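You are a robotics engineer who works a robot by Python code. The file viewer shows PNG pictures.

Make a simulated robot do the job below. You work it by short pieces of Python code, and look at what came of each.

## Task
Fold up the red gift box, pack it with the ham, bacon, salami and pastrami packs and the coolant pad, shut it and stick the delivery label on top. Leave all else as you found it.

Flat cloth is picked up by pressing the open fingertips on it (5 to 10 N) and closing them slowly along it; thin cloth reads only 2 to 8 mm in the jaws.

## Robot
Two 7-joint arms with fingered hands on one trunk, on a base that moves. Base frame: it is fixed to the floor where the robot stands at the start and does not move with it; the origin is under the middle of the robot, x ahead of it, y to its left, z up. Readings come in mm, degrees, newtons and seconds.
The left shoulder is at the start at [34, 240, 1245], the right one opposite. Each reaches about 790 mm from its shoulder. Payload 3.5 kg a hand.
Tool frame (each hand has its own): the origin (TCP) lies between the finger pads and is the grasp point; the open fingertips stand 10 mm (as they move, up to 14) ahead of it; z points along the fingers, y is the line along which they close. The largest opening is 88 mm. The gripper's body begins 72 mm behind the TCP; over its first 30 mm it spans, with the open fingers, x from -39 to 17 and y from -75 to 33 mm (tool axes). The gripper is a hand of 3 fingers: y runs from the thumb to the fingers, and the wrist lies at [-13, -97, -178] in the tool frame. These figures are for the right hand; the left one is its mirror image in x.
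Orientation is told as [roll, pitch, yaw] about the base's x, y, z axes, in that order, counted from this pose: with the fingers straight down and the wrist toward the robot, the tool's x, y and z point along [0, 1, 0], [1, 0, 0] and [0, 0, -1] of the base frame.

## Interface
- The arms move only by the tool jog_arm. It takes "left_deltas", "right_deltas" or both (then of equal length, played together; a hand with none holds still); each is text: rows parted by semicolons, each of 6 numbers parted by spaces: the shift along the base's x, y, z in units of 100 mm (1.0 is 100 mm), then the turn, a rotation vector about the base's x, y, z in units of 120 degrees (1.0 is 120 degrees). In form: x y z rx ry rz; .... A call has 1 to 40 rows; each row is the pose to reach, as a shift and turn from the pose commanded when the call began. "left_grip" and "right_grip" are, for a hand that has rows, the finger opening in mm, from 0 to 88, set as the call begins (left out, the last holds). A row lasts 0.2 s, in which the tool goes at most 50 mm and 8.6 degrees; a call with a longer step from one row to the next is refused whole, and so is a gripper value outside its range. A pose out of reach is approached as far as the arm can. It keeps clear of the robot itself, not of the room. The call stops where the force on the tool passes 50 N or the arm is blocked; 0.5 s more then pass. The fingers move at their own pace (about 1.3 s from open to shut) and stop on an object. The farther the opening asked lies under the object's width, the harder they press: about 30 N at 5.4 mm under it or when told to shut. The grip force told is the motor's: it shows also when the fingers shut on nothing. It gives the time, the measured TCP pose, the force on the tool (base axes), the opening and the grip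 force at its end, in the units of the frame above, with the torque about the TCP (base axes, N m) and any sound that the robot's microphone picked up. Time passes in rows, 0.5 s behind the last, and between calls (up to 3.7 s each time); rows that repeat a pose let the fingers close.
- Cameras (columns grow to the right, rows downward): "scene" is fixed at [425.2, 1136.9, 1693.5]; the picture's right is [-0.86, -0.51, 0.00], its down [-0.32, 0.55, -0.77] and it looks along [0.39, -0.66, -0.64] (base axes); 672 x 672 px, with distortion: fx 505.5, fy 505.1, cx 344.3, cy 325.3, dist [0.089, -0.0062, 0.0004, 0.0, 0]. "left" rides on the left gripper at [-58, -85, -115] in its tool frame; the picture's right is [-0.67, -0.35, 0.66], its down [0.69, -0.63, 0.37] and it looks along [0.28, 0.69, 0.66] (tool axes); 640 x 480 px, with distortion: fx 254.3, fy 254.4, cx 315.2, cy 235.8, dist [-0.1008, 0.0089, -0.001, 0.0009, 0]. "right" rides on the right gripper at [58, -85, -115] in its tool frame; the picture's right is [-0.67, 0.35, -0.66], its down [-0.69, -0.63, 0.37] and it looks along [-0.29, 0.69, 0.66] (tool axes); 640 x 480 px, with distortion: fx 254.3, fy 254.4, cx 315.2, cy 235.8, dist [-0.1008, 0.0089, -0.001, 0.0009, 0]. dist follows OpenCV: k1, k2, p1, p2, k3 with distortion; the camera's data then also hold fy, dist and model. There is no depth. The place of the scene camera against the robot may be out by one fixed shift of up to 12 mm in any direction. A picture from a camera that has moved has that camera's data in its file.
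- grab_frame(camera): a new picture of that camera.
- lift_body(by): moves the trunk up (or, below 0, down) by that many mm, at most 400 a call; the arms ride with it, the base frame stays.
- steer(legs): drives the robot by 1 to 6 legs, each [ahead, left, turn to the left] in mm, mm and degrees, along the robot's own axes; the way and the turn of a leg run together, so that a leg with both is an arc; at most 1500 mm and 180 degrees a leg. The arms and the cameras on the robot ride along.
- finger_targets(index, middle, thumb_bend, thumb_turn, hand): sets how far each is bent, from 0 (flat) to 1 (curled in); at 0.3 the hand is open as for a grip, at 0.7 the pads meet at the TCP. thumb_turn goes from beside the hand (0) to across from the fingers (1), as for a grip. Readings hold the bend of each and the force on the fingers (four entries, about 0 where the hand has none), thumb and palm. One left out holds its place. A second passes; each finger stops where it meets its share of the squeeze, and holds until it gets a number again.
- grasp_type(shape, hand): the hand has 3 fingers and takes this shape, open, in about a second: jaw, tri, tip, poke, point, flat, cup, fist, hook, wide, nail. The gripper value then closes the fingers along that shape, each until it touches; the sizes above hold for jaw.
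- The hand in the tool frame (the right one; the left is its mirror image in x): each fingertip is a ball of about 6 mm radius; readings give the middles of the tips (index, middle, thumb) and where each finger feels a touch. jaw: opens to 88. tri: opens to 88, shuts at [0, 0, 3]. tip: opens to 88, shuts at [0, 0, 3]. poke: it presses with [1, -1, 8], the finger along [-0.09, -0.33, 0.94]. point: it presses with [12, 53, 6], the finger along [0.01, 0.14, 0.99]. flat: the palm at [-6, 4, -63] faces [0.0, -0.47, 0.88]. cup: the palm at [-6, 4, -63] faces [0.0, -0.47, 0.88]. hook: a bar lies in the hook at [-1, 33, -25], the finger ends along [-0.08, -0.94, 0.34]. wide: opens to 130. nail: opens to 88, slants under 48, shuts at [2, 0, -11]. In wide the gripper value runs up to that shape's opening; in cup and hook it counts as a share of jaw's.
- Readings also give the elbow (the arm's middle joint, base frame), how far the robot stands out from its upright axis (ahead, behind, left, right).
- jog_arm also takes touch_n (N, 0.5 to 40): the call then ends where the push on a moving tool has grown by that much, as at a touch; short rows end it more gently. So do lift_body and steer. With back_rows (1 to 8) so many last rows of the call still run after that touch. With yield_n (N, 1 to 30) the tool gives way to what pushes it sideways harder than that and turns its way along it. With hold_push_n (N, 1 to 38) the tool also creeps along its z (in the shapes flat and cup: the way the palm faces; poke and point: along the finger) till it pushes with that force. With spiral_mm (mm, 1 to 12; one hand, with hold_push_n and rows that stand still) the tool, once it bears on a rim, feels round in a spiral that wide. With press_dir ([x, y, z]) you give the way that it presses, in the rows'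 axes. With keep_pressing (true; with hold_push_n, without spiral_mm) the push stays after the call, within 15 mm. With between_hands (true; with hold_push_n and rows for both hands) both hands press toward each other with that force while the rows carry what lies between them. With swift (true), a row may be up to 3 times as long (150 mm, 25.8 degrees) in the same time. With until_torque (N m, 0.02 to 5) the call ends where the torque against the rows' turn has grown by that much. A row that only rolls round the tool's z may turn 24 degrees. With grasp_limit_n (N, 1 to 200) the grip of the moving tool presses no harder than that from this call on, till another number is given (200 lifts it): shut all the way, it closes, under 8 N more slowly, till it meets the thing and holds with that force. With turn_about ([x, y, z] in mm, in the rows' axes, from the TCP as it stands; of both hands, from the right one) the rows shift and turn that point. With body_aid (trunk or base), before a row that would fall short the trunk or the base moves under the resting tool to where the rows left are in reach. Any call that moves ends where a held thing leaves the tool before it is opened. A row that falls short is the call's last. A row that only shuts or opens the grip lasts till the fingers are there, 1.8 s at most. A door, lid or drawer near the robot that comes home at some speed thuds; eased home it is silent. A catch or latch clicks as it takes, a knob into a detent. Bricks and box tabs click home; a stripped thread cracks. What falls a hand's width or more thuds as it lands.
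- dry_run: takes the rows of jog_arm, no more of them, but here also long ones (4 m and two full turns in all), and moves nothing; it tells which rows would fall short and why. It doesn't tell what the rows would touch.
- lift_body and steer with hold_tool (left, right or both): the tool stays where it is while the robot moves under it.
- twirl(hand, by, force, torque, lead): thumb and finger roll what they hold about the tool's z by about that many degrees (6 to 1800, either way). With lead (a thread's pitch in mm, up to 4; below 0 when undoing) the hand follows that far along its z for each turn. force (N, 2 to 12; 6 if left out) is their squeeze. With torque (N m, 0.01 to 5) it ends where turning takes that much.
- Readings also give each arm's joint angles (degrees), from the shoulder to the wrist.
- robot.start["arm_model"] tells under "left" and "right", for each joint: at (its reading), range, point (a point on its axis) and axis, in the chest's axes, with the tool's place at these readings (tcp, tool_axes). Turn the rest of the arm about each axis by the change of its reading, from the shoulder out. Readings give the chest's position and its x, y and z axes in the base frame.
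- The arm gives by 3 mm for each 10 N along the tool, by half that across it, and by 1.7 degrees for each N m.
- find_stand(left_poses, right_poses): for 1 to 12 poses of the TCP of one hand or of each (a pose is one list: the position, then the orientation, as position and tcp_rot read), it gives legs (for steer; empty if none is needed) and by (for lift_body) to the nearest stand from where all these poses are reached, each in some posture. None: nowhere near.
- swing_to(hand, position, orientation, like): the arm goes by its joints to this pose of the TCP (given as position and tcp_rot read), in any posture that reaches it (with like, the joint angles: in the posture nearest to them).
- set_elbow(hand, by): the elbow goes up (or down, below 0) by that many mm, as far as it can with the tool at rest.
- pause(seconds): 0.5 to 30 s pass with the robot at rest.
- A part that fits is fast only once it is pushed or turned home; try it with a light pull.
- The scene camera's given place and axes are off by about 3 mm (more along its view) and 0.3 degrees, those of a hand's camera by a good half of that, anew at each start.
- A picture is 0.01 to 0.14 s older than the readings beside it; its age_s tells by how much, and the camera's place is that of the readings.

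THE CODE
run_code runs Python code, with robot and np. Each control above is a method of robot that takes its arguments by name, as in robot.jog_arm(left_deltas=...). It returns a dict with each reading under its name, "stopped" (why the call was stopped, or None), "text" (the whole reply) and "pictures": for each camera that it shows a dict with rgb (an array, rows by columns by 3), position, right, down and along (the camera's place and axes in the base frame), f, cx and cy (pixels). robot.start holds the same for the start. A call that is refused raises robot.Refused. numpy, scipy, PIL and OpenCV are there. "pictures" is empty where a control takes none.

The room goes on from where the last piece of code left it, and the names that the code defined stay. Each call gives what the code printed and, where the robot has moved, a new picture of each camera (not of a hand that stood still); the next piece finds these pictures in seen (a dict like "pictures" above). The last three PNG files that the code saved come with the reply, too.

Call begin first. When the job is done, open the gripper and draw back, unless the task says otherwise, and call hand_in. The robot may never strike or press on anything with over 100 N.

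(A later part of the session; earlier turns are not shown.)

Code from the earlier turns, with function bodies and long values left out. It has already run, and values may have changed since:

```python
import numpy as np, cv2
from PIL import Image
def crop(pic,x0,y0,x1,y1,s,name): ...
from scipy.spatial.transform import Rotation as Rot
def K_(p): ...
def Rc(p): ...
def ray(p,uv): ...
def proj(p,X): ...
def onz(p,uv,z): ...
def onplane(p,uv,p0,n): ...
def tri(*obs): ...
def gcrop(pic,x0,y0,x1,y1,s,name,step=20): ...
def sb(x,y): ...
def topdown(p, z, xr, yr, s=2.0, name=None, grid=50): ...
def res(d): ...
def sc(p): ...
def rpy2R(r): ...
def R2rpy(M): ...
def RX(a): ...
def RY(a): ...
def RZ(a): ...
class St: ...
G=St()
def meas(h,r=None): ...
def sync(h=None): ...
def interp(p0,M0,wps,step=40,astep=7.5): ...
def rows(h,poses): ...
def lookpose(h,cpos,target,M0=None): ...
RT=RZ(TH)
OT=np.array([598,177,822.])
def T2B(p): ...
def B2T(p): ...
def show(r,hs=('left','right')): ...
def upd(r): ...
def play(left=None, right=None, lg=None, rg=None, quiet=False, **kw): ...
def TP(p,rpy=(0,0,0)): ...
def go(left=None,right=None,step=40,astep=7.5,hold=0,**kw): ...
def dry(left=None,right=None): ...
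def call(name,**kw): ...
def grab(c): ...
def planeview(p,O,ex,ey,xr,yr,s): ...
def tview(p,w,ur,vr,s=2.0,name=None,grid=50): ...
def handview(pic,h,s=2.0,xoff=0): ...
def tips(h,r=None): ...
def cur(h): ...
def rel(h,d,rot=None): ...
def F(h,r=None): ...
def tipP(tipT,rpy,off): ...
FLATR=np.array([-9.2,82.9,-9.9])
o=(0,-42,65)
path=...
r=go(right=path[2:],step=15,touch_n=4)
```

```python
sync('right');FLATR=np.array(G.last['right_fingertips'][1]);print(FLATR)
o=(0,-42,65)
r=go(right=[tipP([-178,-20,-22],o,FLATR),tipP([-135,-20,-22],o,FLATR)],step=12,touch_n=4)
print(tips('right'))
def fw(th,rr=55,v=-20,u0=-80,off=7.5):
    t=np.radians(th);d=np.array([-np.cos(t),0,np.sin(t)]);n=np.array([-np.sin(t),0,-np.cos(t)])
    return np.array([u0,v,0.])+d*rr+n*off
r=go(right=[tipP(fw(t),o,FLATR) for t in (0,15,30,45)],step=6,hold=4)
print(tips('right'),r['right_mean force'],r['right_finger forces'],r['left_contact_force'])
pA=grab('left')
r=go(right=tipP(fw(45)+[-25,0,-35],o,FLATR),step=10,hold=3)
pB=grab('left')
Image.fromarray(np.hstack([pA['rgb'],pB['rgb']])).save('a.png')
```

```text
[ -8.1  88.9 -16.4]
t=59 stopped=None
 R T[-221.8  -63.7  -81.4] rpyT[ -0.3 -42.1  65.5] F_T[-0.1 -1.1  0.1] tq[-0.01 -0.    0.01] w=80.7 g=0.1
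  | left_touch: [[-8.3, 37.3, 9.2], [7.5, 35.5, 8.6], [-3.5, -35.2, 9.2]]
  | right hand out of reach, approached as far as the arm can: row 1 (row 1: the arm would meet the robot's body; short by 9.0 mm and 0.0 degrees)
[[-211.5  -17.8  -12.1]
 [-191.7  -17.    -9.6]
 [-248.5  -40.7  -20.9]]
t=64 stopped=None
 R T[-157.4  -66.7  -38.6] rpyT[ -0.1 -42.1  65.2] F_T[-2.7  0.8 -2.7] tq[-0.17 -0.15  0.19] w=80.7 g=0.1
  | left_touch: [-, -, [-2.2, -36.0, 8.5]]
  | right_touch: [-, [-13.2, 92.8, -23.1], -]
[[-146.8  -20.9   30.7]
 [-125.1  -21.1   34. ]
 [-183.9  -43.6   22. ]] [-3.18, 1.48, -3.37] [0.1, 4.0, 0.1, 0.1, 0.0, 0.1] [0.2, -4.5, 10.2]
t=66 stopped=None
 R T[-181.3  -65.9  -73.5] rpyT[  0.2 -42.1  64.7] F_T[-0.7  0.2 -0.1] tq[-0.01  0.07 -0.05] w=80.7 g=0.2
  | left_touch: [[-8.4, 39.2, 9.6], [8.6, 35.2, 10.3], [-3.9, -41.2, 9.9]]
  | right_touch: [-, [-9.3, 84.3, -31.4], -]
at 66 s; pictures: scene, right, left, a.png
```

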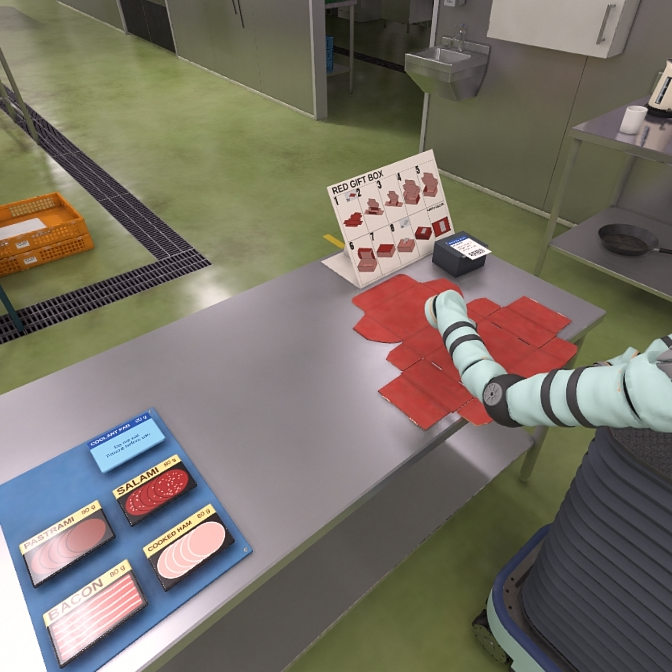

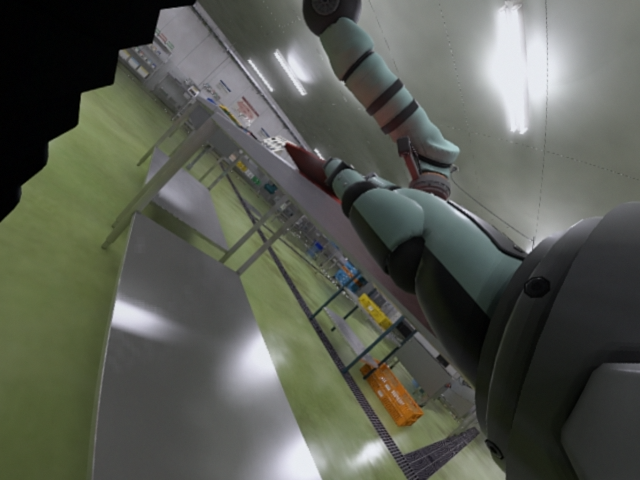

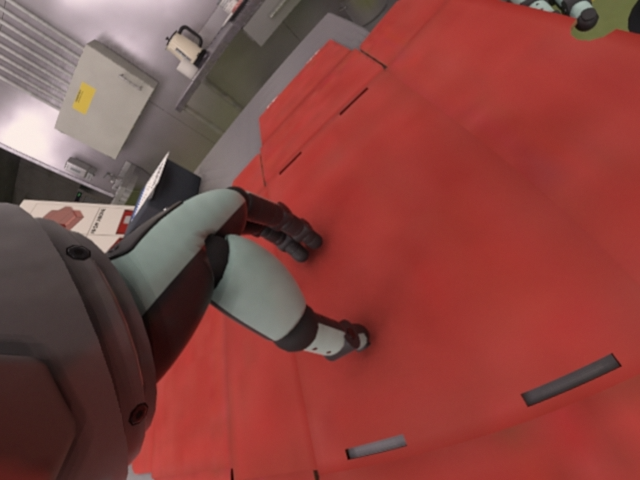

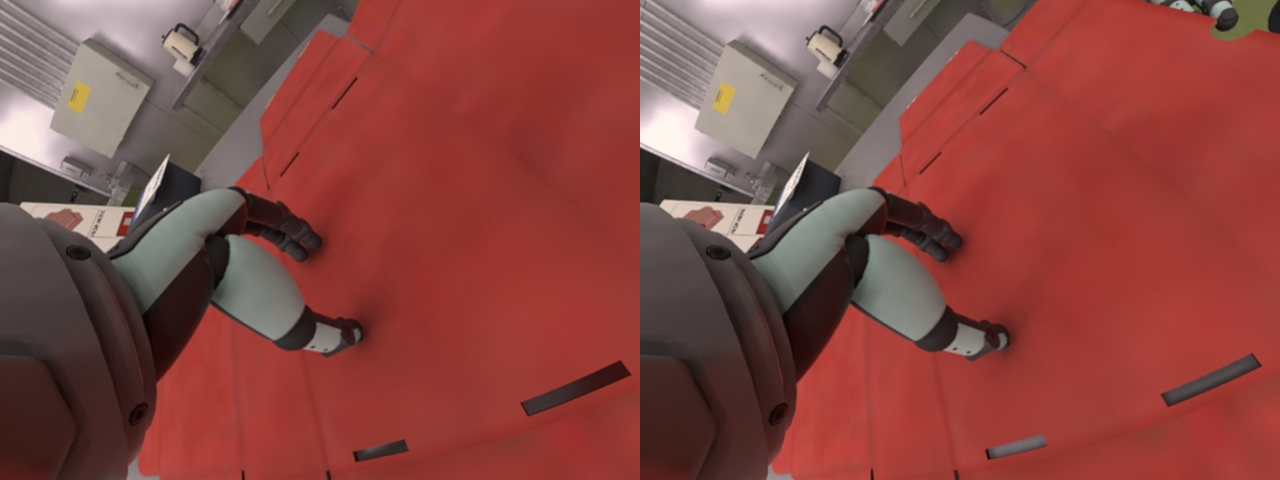

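```python
def ok(r): return r['stopped'] is None and 'out of reach' not in r['text']
sync('left')
r=go(right=tipP([-150,-20,-14],o,FLATR),step=10,quiet=True)
r=go(left=[rel('left',[0,0,15]),TP([0,10,22],(0,0,-88))],lg=60,hold=2,quiet=True)
r=go(left=rel('left',[0,0,-25]),step=4,touch_n=3,quiet=True)
r=go(left=G.cmd['left'],hold=10,hold_push_n=20,keep_pressing=True)
print(tips('left'),r['left_finger forces'])
for th in (10,20,30,45,60,75,90):
    oo=(0,-42+max(0,th-30)*0.3,65-max(0,th-30)*0.4)
    r=go(right=tipP(fw(th,60),oo,FLATR),step=6,hold=3,quiet=True)
    f=RT.T@np.array(r['right_mean force']);t=tips('right')[1]
    print(th,t,f,'M=%.0f'%((t[0]+80)*f[2]-t[2]*f[0]),'L',B2T(r['left_position']),F('left'),ok(r))
    if not ok(r): break
```

```text
t=72 stopped=None
 L T[-1.1  8.6  9.9] rpyT[  0.7  -0.3 -87.9] F_T[ 1.4  2.8 18.8] tq[-0.42 -0.13  0.02] w=57.1 g=0.0
  | left_touch: [-, [6.6, 35.4, 8.8], [-2.5, -40.7, 8.9]]
[[ -5.4 -28.3   7.4]
 [  9.6 -27.1   7.6]
 [ -2.7  45.6   7.7]] [0.2, 15.9, 0.0, 0.1, 3.1, 0.1]
10 [-140.5  -19.2    1.1] [-1.4 -0.  -2.1] M=130 L [-1.1  8.2 10.3] [ 1.3  1.7 20.3] True
20 [-138.7  -19.9   12.3] [-1.5  0.4 -3.8] M=244 L [-1.1  8.3 10.4] [ 0.8  1.7 20.6] True
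30 [-136.2  -19.9   20.1] [-1.  -0.7 -5.5] M=329 L [-1.   8.5 10.3] [ 0.3  3.4 20. ] True
45 [-128.6  -18.2   39.4] [-2.  -0.4 -4. ] M=272 L [-1.5  8.4 10.4] [ 0.6  2.5 20.3] True
60 [-120.7  -20.6   51.8] [-3.2  1.3 -3.2] M=294 L [-0.6  9.7 10. ] [ 1.3  2.  20.4] True
75 [-102.7  -19.8   56.8] [-3.5 -0.7 -1.7] M=238 L [-0.9  9.7 10.1] [ 0.3  3.7 19.5] True
90 [-92.1 -19.5  60.8] [-3.4  0.1 -1.4] M=225 L [-0.8  9.6 10. ] [ 1.2  2.8 21.7] True
at 84 s; pictures: scene, right, left
```

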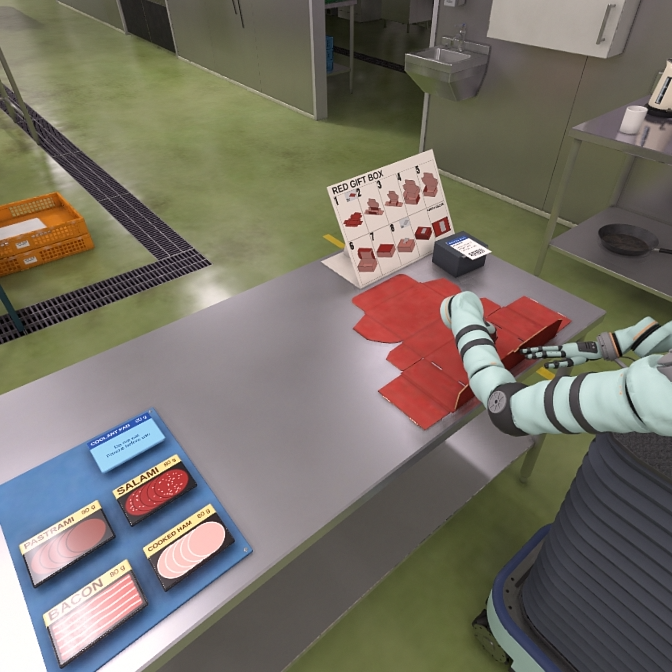

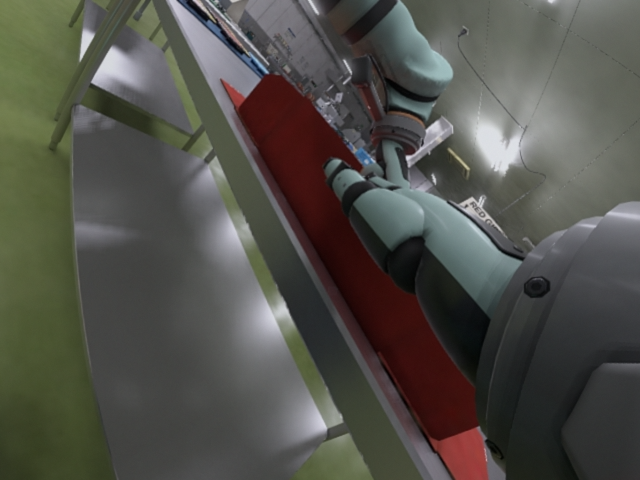

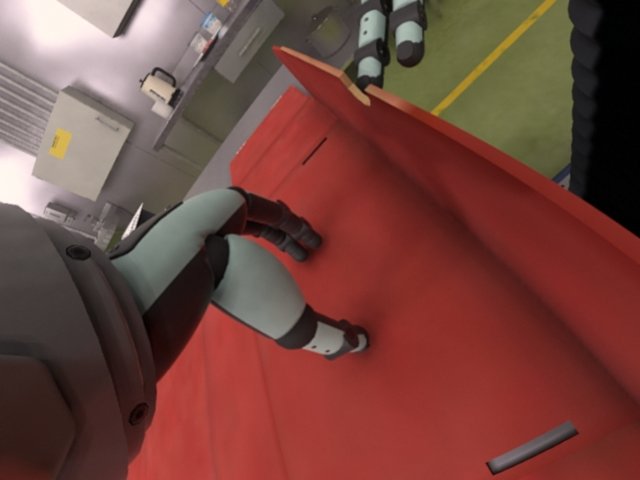

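```python
# flat geometry (u,v); hinge = (point, direction) such that a positive angle folds up/inward
PAN={}
def addp(n,parent,hp,hd,poly): PAN[n]=(parent,np.array([*hp,0.]),np.array([*hd,0.]),np.array([[*q,0.] for q in poly]))
addp('base',None,(0,0),(1,0),[(-80,-123),(80,-123),(80,123),(-80,123)])
addp('front','base',(-80,0),(0,1),[(-80,-120.5),(-158,-120.5),(-158,-10),(-149,0),(-158,10),(-158,120.5),(-80,120.5)])
addp('back','base',(80,0),(0,-1),[(80,-120.5),(159,-120.5),(159,120.5),(80,120.5)])
addp('lid','back',(159,0),(0,-1),[(159,-112),(312,-112),(312,112),(159,112)])
addp('tuck','lid',(312,0),(0,-1),[(312,-108),(372,-106),(383,-95),(383,95),(372,106),(312,108)])
for s,nm in((1,'L'),(-1,'R')):
    addp('ef'+nm,'front',(0,s*120.5),(s,0),[(-82.5,s*120.5),(-83.5,s*195),(-140,s*195),(-153,s*170),(-156,s*120.5)])
    addp('eb'+nm,'back',(0,s*120.5),(s,0),[(82.5,s*120.5),(83.5,s*195),(139,s*195),(151,s*170),(155,s*120.5)])
    addp('side'+nm,'base',(0,s*123),(s,0),[(-80,s*123),(-80,s*201),(80,s*201),(80,s*123)])
    addp('sp'+nm,'side'+nm,(0,s*201),(s,0),[(-77,s*201),(-77,s*207),(77,s*207),(77,s*201)])
    addp('in'+nm,'sp'+nm,(0,s*207),(s,0),[(-76,s*207),(-74,s*283),(74,s*283),(76,s*207)])
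    addp('dust'+nm,'lid',(0,s*112),(s,0),[(161,s*112),(166,s*130),(185,s*153),(225,s*181),(281,s*181),(303,s*112)])
BX=dict(u=0,v=0,yaw=0,w=-0.5)
ANG={k:0. for k in PAN}
def ptf(n,ang=None,bx=None):
    ang={**ANG,**(ang or {})};bx={**BX,**(bx or {})}
    par,hp,hd,_=PAN[n]
    if par is None: return RZ(bx['yaw']),np.array([bx['u'],bx['v'],bx['w']],float)
    Rp,tp=ptf(par,ang,bx);Rr=Rot.from_rotvec(hd*np.radians(ang[n])).as_matrix()
    return Rp@Rr,tp+Rp@(hp-Rr@hp)
def ppt(n,q,ang=None,bx=None):
    Rm,t=ptf(n,ang,bx);q=np.array(q,float)
    if q.shape[-1]==2:q=np.concatenate([q,np.zeros(q.shape[:-1]+(1,))],-1)
    return q@Rm.T+t
def projT(p,XT):
    X=np.atleast_2d(XT)@RT.T+OT
    Xc=(X-np.array(p['position']))@Rc(p).T
    good=(Xc[:,2]>5)&((Xc[:,0]**2+Xc[:,1]**2)<4.5*Xc[:,2]**2)
    return proj(p,X),good
def overlay(p,ang=None,bx=None,s=2,names=None,box=None):
    im=cv2.resize(p['rgb'],None,fx=s,fy=s,interpolation=cv2.INTER_CUBIC).copy()
    for n in (names or PAN):
        q=ppt(n,PAN[n][3],ang,bx)
        for a,b in zip(q,np.roll(q,-1,0)):
            X=a+(b-a)*np.linspace(0,1,12)[:,None];uv,g=projT(p,X)
            uv=(uv+.5)*s-.5
            for i in range(11):
                if g[i] and g[i+1]: cv2.line(im,tuple(int(x*8) for x in uv[i]),tuple(int(x*8) for x in uv[i+1]),(0,255,255),1,cv2.LINE_AA,3)
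    if box: im=im[box[1]*s:box[3]*s,box[0]*s:box[2]*s]
    return im
def sv(im,name): Image.fromarray(np.ascontiguousarray(im)).save(name)
def fitang(n,q,p,uv,lo=-30,hi=200,key=None):
    key=key or n
    a=np.arange(lo,hi,0.5);e=[]
    for x in a:
        w,g=projT(p,ppt(n,q,{key:x}));e.append(np.linalg.norm(w[0]-uv) if g[0] else 1e9)
    i=int(np.argmin(e));return a[i],round(e[i],1)
p1=grab('left');ANG['front']=85
r=go(right=tipP([-150,-20,25],(0,-35,55),FLATR),step=10,hold=3)
p2=grab('left');s2=grab('scene')
sv(overlay(p1),'a.png');sv(overlay(p2,{'front':50}),'b.png');sv(overlay(s2,{'front':50},s=4,box=(340,250,620,450)),'c.png')
```

```text
t=86 stopped=None
 R T[-194.8  -67.2  -38.2] rpyT[ -0.1 -34.9  54.8] F_T[ 0.6 -1.  -0.1] tq[ 0.05 -0.    0.  ] w=80.7 g=0.1
  | left_touch: [-, [6.8, 37.1, 9.9], [-2.5, -41.1, 8.6]]
at 86 s; pictures: scene, right, a.png, b.png, c.png
```

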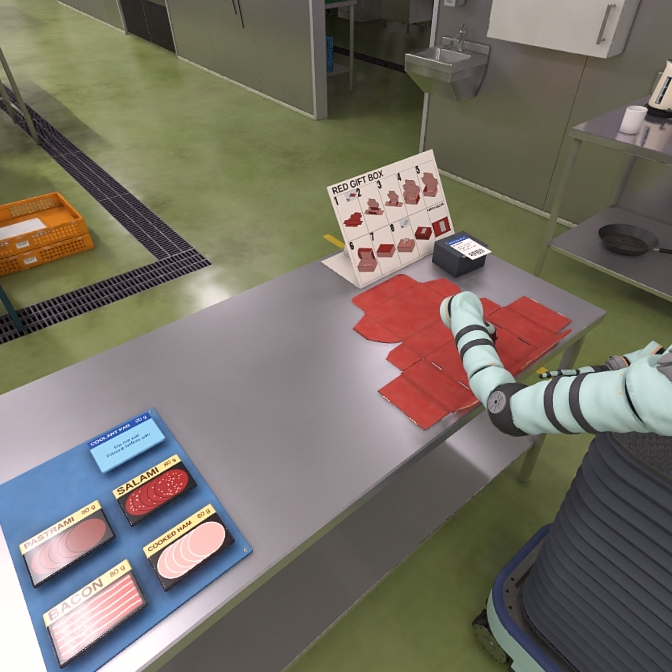

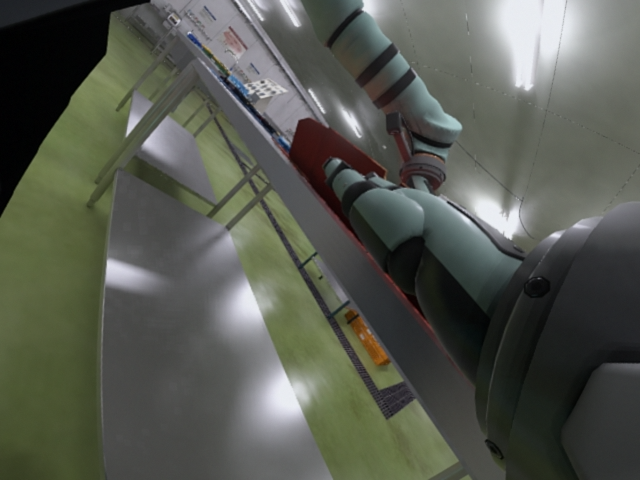

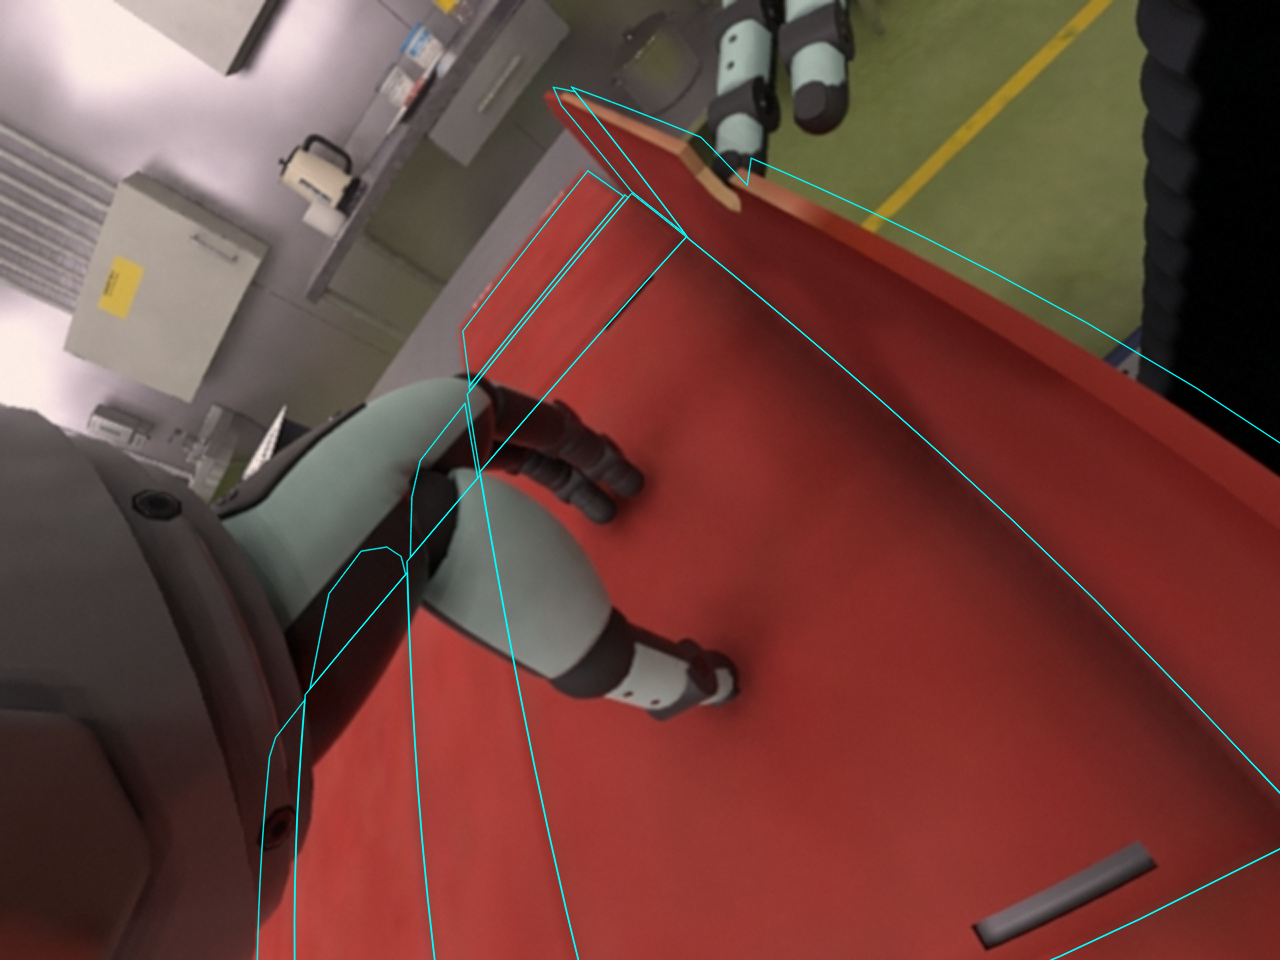

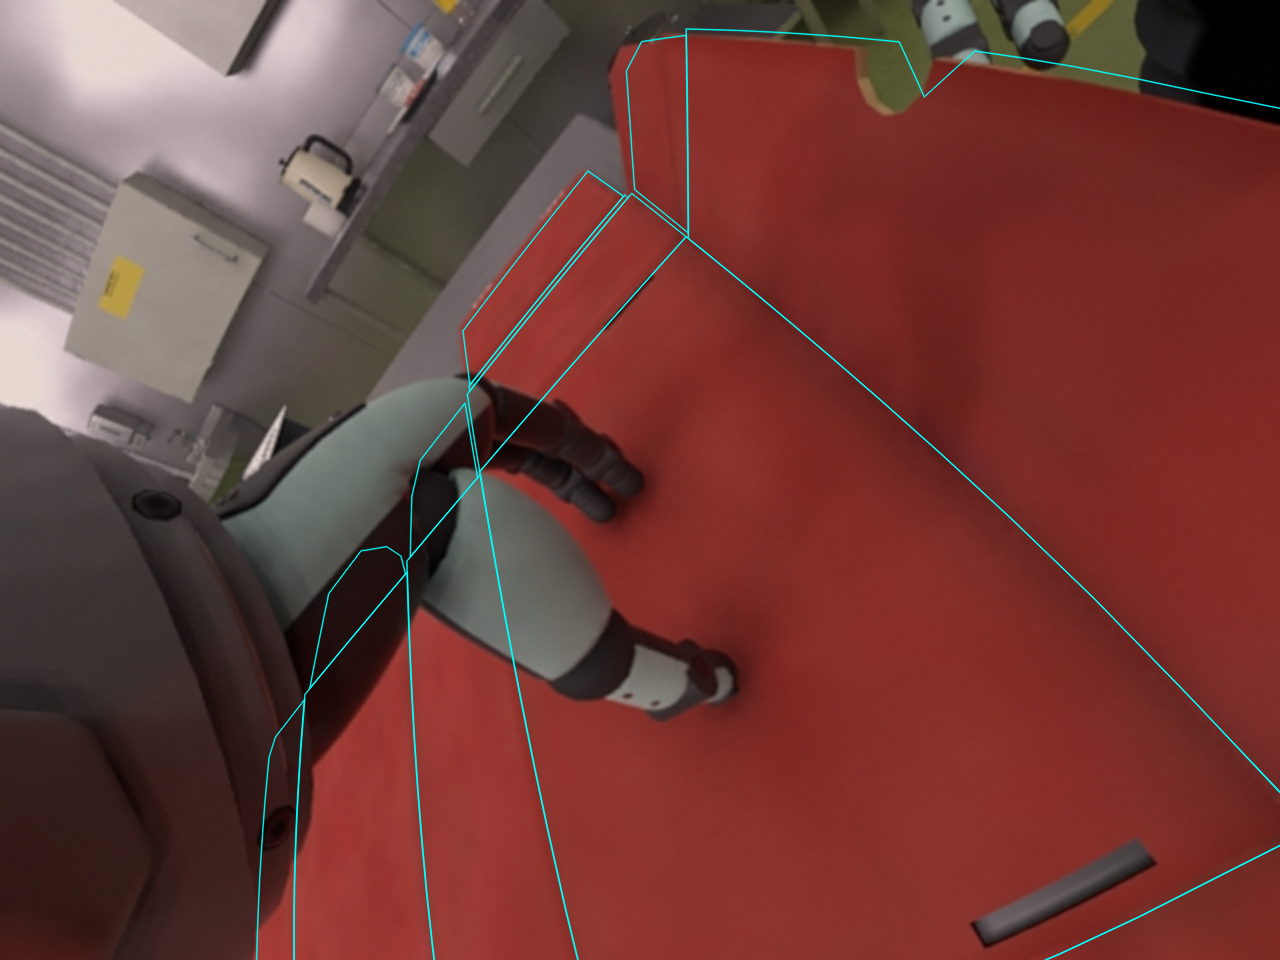

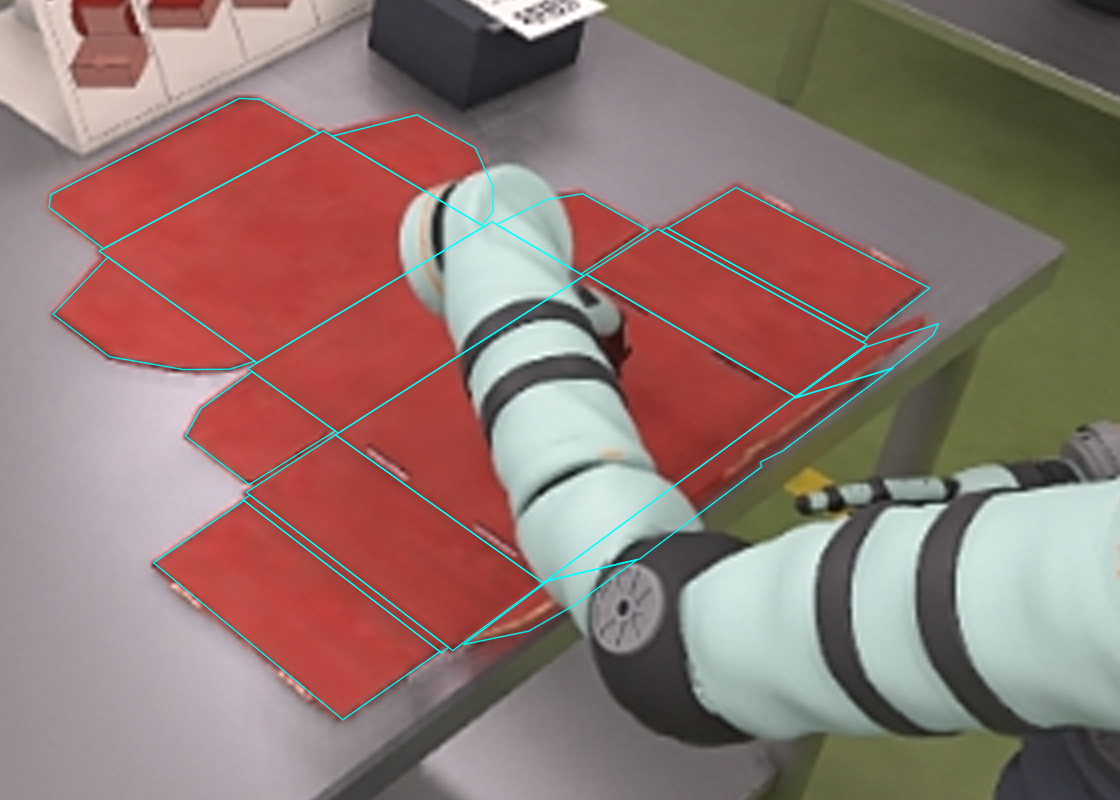

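```python
def fwo(th): return (0,-42+min(70,max(0,th-30))*0.3,65-min(60,max(0,th-30))*0.4)
r=go(right=[tipP(fw(t,60),fwo(t),FLATR) for t in (50,65,80,95)],step=8,quiet=True)
for th in (105,115,128):
    r=go(right=tipP(fw(th,60),fwo(th),FLATR),step=6,hold=3,quiet=True)
    f=RT.T@np.array(r['right_mean force']);t=tips('right')[1]
    print(th,t,f,'M=%.0f'%((t[0]+80)*f[2]-t[2]*f[0]),'L',B2T(r['left_position']),F('left'),ok(r))
    if not ok(r): break
p1=grab('left')
r=go(right=[tipP(fw(t,60),fwo(t),FLATR) for t in (110,90,70,60)],step=10,hold=3)
p2=grab('left');s2=grab('scene')
sv(overlay(p1,{'front':125}),'a.png');sv(overlay(p2,{'front':90}),'b.png');sv(overlay(s2,{'front':90},s=4,box=(340,250,620,450)),'c.png')
```

```text
105 [-73.2 -22.1  64. ] [-3.4  0.7 -0.9] M=213 L [-0.8  9.7  9.9] [ 1.5  1.6 20.7] True
115 [-62.7 -20.2  59.9] [-3.2 -1.4  0.1] M=194 L [-0.6  9.3  9.8] [ 1.5  0.9 20.6] True
128 [-50.8 -21.9  54.3] [-3.8 -0.4  0.8] M=227 L [-0.7  9.4  9.9] [ 2.6  1.4 19.8] True
t=95 stopped=None
 R T[-163.1  -69.   -13.9] rpyT[  0.  -33.3  52.9] F_T[ 0.1  0.3 -0.3] tq[-0.02 -0.01  0.01] w=80.7 g=0.1
  | left_touch: [-, [6.8, 35.8, 10.5], [-2.9, -41.4, 9.0]]
at 95 s; pictures: scene, right, a.png, b.png, c.png
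```

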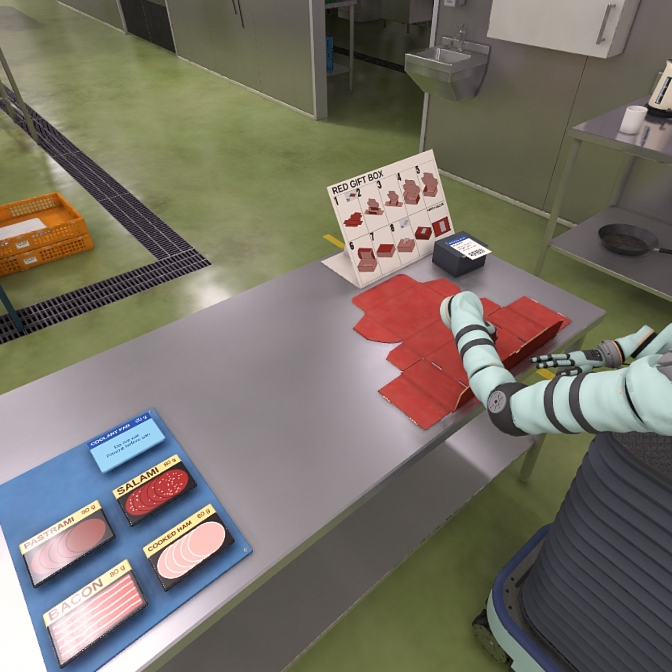

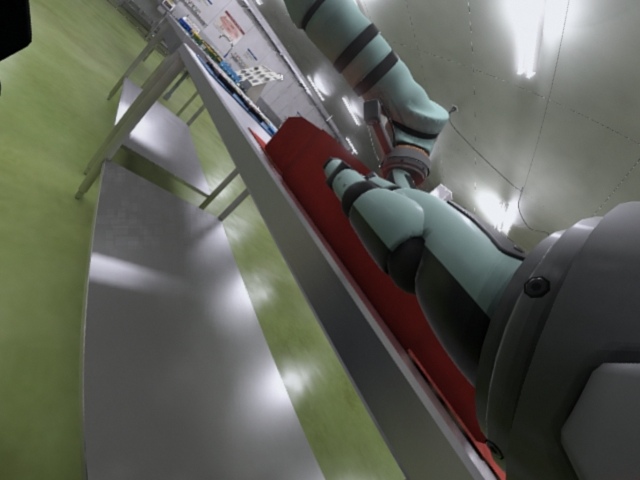

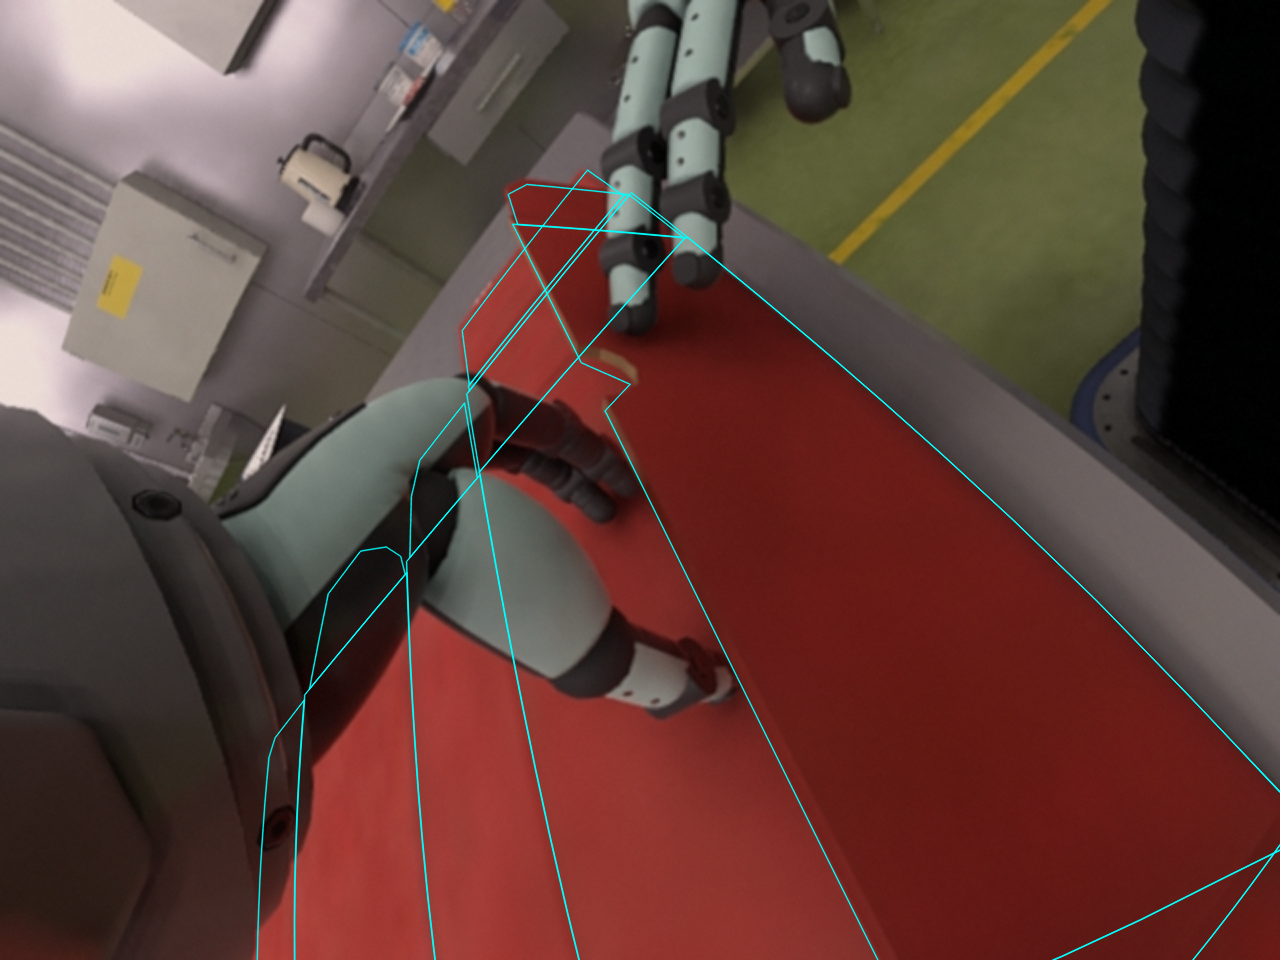

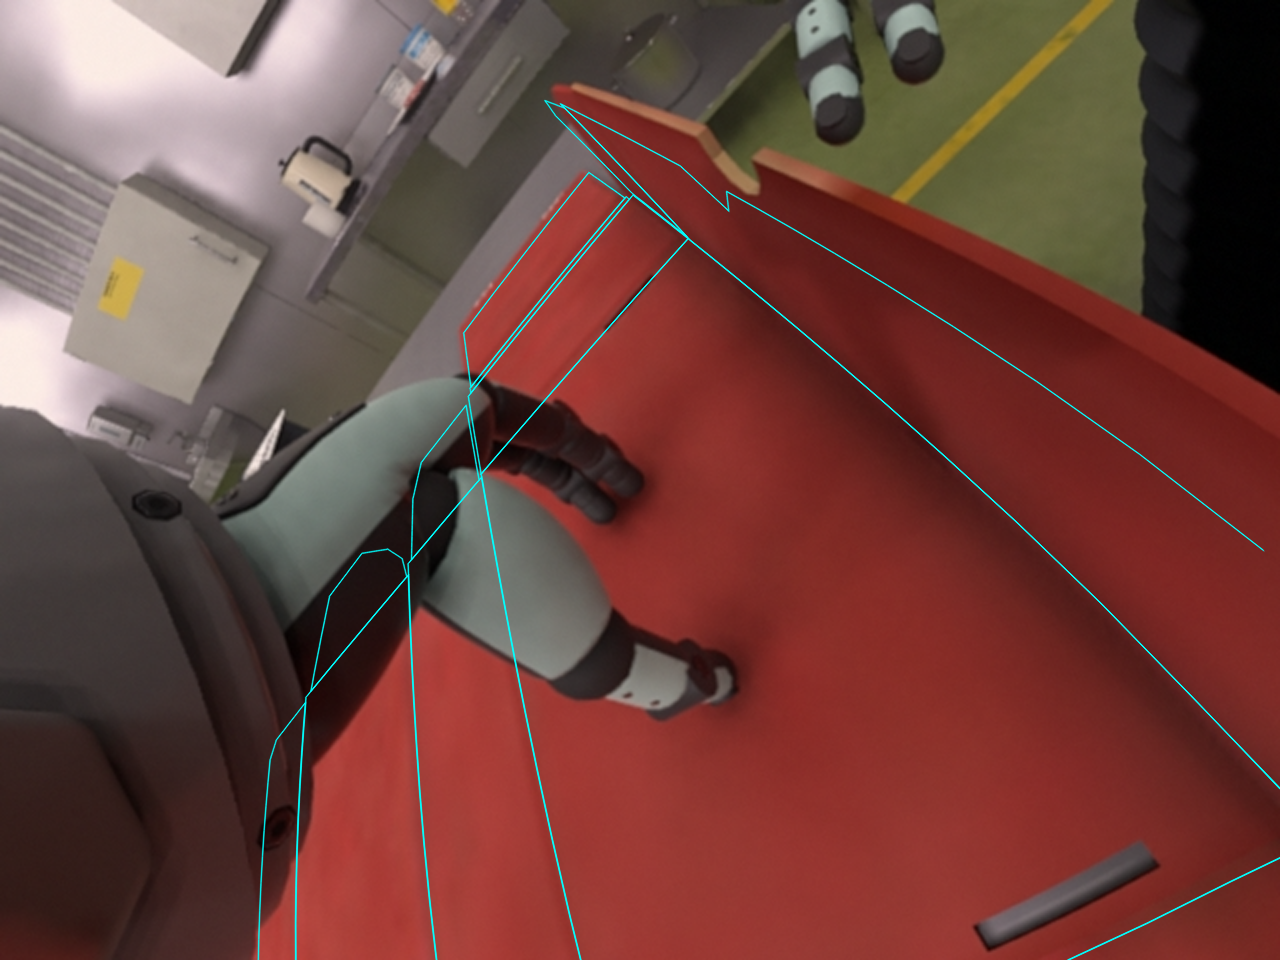

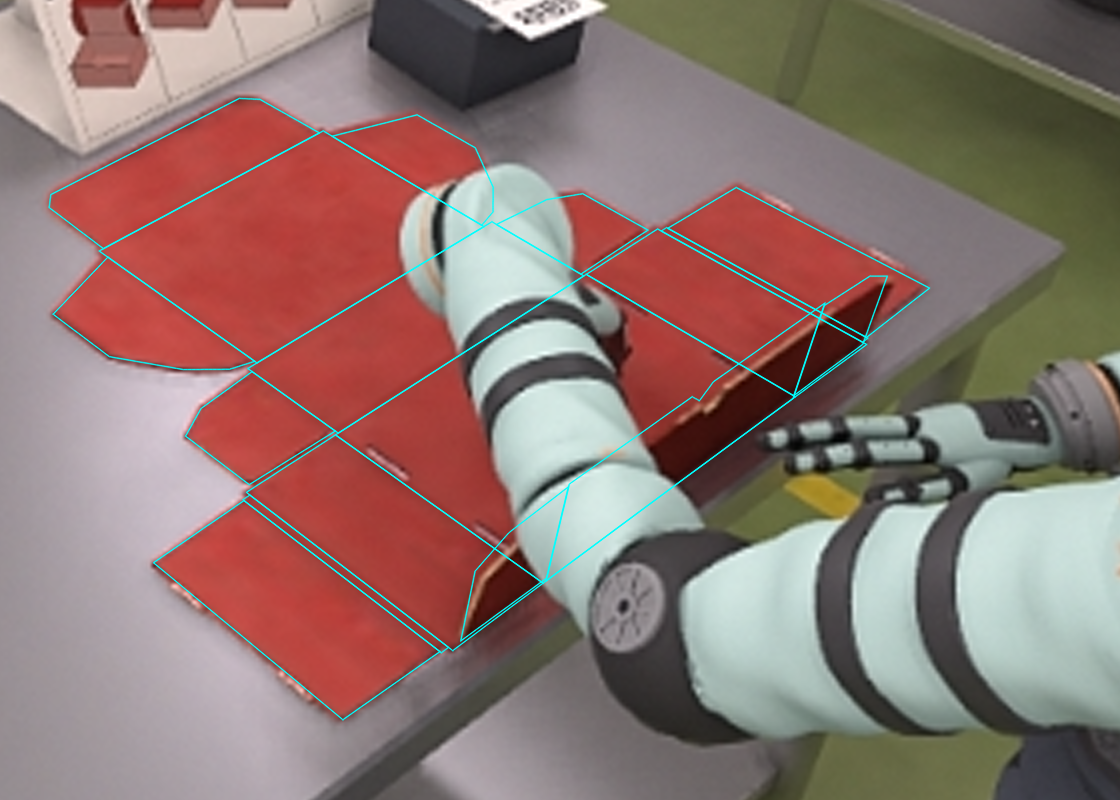

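```python
r=go(right=[tipP(fw(t,60),fwo(t),FLATR) for t in (80,95,110,125,139)],step=8,hold=4)
print(tips('right')[1],RT.T@np.array(r['right_mean force']))
r=go(right=[tipP(fw(t,60),fwo(t),FLATR) for t in (120,100,80,65)],step=10,hold=2,quiet=True)
p2=grab('left')
sv(overlay(p2,{'front':90}),'a.png')
def ear(n,a,rr=55,h=45,off=8):
    # point on the outer face of ear n at fold angle a
    s=1 if n[-1]=='L' else -1; e=-1 if n[1]=='f' else 1
    return ppt(n,[e*(80+h),s*(120.5+rr),-off],{n:a})
ANG['front']=90
print([ear('efR',a) for a in (0,45,90,135)])
def eo(a): return (0,-10,45+a*0.38)
dry(right=[tipP(ear('efR',a),eo(a),FLATR) for a in (-15,0,45,90,135)])
```

```text
t=99 stopped=None
 R T[-105.3  -63.7   -0.2] rpyT[ -0.2 -21.6  41.2] F_T[-2.7  1.4  1.7] tq[ 0.08 -0.31  0.23] w=80.7 g=0.1
  | left_touch: [-, [6.7, 35.5, 9.9], [-3.0, -41.4, 8.8]]
  | right_touch: [-, [-11.1, 93.0, -15.9], -]
[-41.3 -19.7  50. ] [-4.   0.2  1.8]
[array([ -88. , -175.5,   44.5]), array([ -46.8, -165. ,   44.5]), array([ -25. , -128.5,   44.5]), array([-35.5, -87.3,  44.5])]
every row is in reach
at 101 s; pictures: scene, right, left, a.png
```

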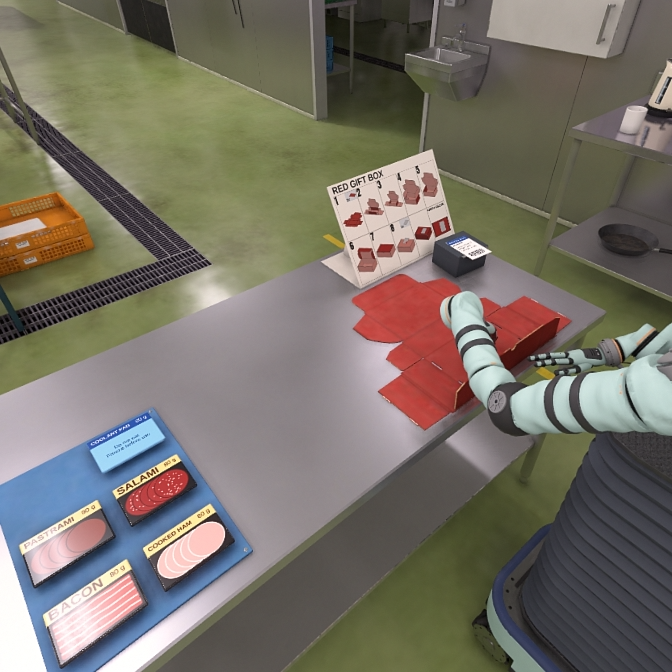

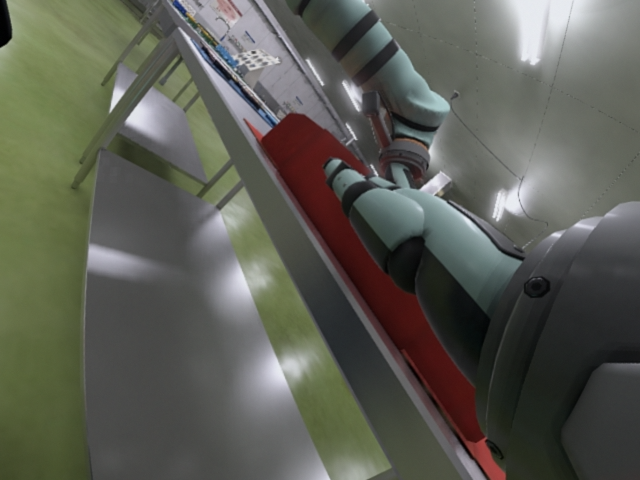

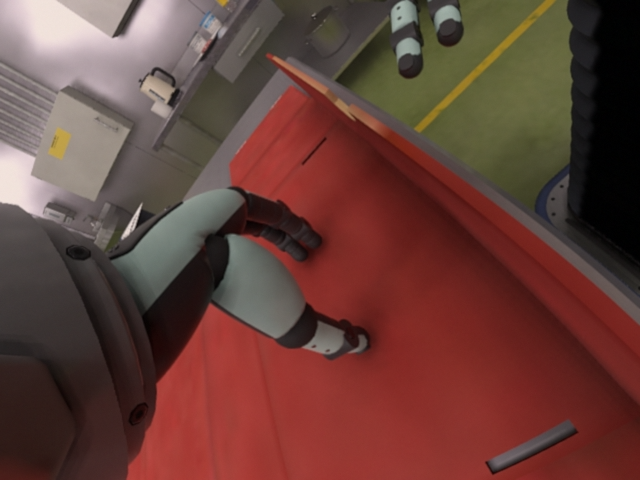

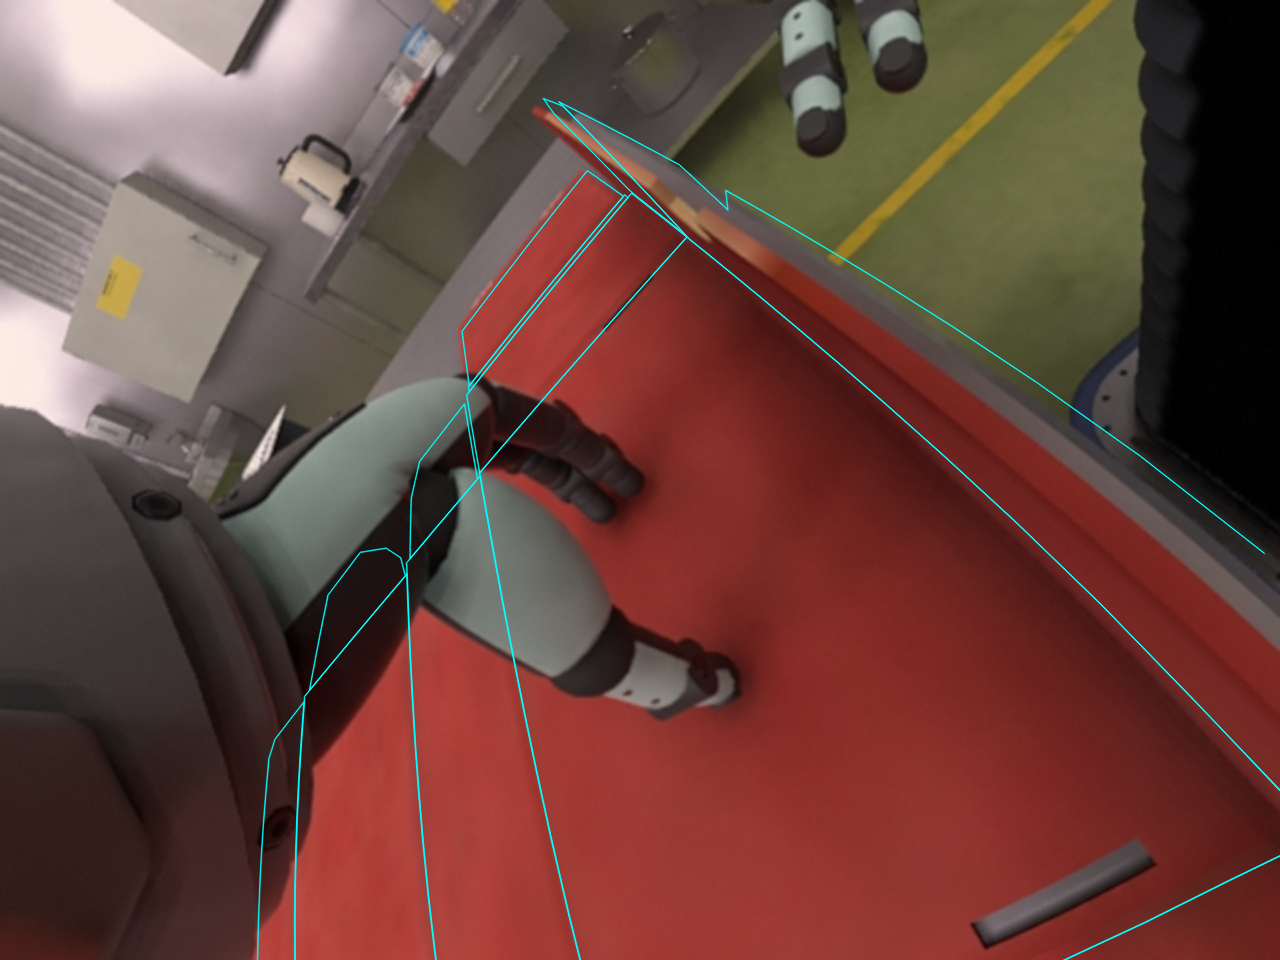

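```python
ANG['front']=92
r=go(right=tipP([-130,-120,60],(0,-20,45),FLATR),quiet=True)
upd(robot.grasp_type(shape='point',hand='right'))
r=go(right=G.cmd['right'],hold=2,quiet=True)
PTR=np.array(G.last['right_fingertips'][0]);print(G.last['right_fingertips'])
def eo(a): return (0,-10,25+max(a,0)*0.55)
r=go(right=tipP(ear('efR',-15),eo(-15),PTR),step=20,quiet=True)
def arc(h,poses,labels,step=6,lim=12,idx=0,hold=2):
    for ps,lb in zip(poses,labels):
        r=go(**{h:ps},step=step,hold=hold,quiet=True)
        f=RT.T@np.array(r.get(h+'_mean force',r[h+'_contact_force']))
        snd=[l for l in r['text'].split('\n') if 'sound' in l.lower() or 'click' in l.lower() or 'reach' in l.lower()]
        print(lb,'tip',tips(h)[idx],'F',f,'touch',r.get(h+'_touch'),r['stopped'] or '',snd or '')
        if not ok(r) or np.linalg.norm(f)>lim: print('ABORT');return False
    return True
A=(0,15,30,45,60,75,90,105,118,130)
good=arc('right',[tipP(ear('efR',a),eo(a),PTR) for a in A],A)
p1=grab('left')
if good:
    r=go(right=[tipP(ear('efR',a),eo(a),PTR) for a in (115,100,85,70,55)],step=10,hold=2)
p2=grab('left');p3=grab('right')
sv(overlay(p1,{'efR':125}),'a.png');sv(overlay(p2,{'efR':85}),'b.png');sv(overlay(p3,{'efR':85}),'c.png')
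```

```text
[[11.6, 53.2, -0.1], [-7.7, -5.7, -47.9], [15.1, 25.9, -22.8]]
0 tip [ -88.  -176.8   44.7] F [ 0.3 -0.1 -0.2] touch None  
15 tip [ -73.8 -178.5   44.4] F [-0.8 -0.  -0.1] touch [[7.9, 57.8, 3.4], None, None]  
30 tip [ -63.  -174.3   43.4] F [-6.  -2.2  2.1] touch [[8.4, 55.0, 6.3], None, None]  
45 tip [ -46.9 -168.2   43.1] F [-0.5 -0.8  0.2] touch [[8.8, 56.1, 4.9], None, None]  
60 tip [ -36.2 -154.6   43.5] F [-0.5 -0.9 -0.5] touch [[8.6, 58.6, 3.6], None, None]  
75 tip [ -28.6 -142.    41.7] F [-0.5 -0.7 -0.1] touch [[15.1, 59.6, 3.9], None, None]  
90 tip [ -24.4 -128.8   45.7] F [-0.5 -0.4  0.2] touch [[15.5, 55.9, 2.4], None, None]  
105 tip [ -24.3 -113.2   43.9] F [ 0.3 -1.2 -0.2] touch [[16.0, 58.7, 4.5], None, None]  
118 tip [ -25.6 -103.2   42.5] F [ 0.3 -0.5  0.1] touch [[15.0, 55.7, 3.7], None, None]  
130 tip [-31.8 -92.6  43.2] F [ 0.4 -1.2 -0. ] touch [[16.4, 57.2, 4.8], None, None]  
t=125 stopped=None
 R T[ -59.1 -208.7   34.3] rpyT[  0.1 -10.3  55.1] F_T[-0.3  0.3 -0.5] tq[-0.02 -0.02  0.02] w=80.2 g=0.1
  | left_touch: [-, [5.8, 34.9, 9.8], [-2.7, -41.6, 9.1]]
at 125 s; pictures: scene, right, a.png, b.png, c.png
```

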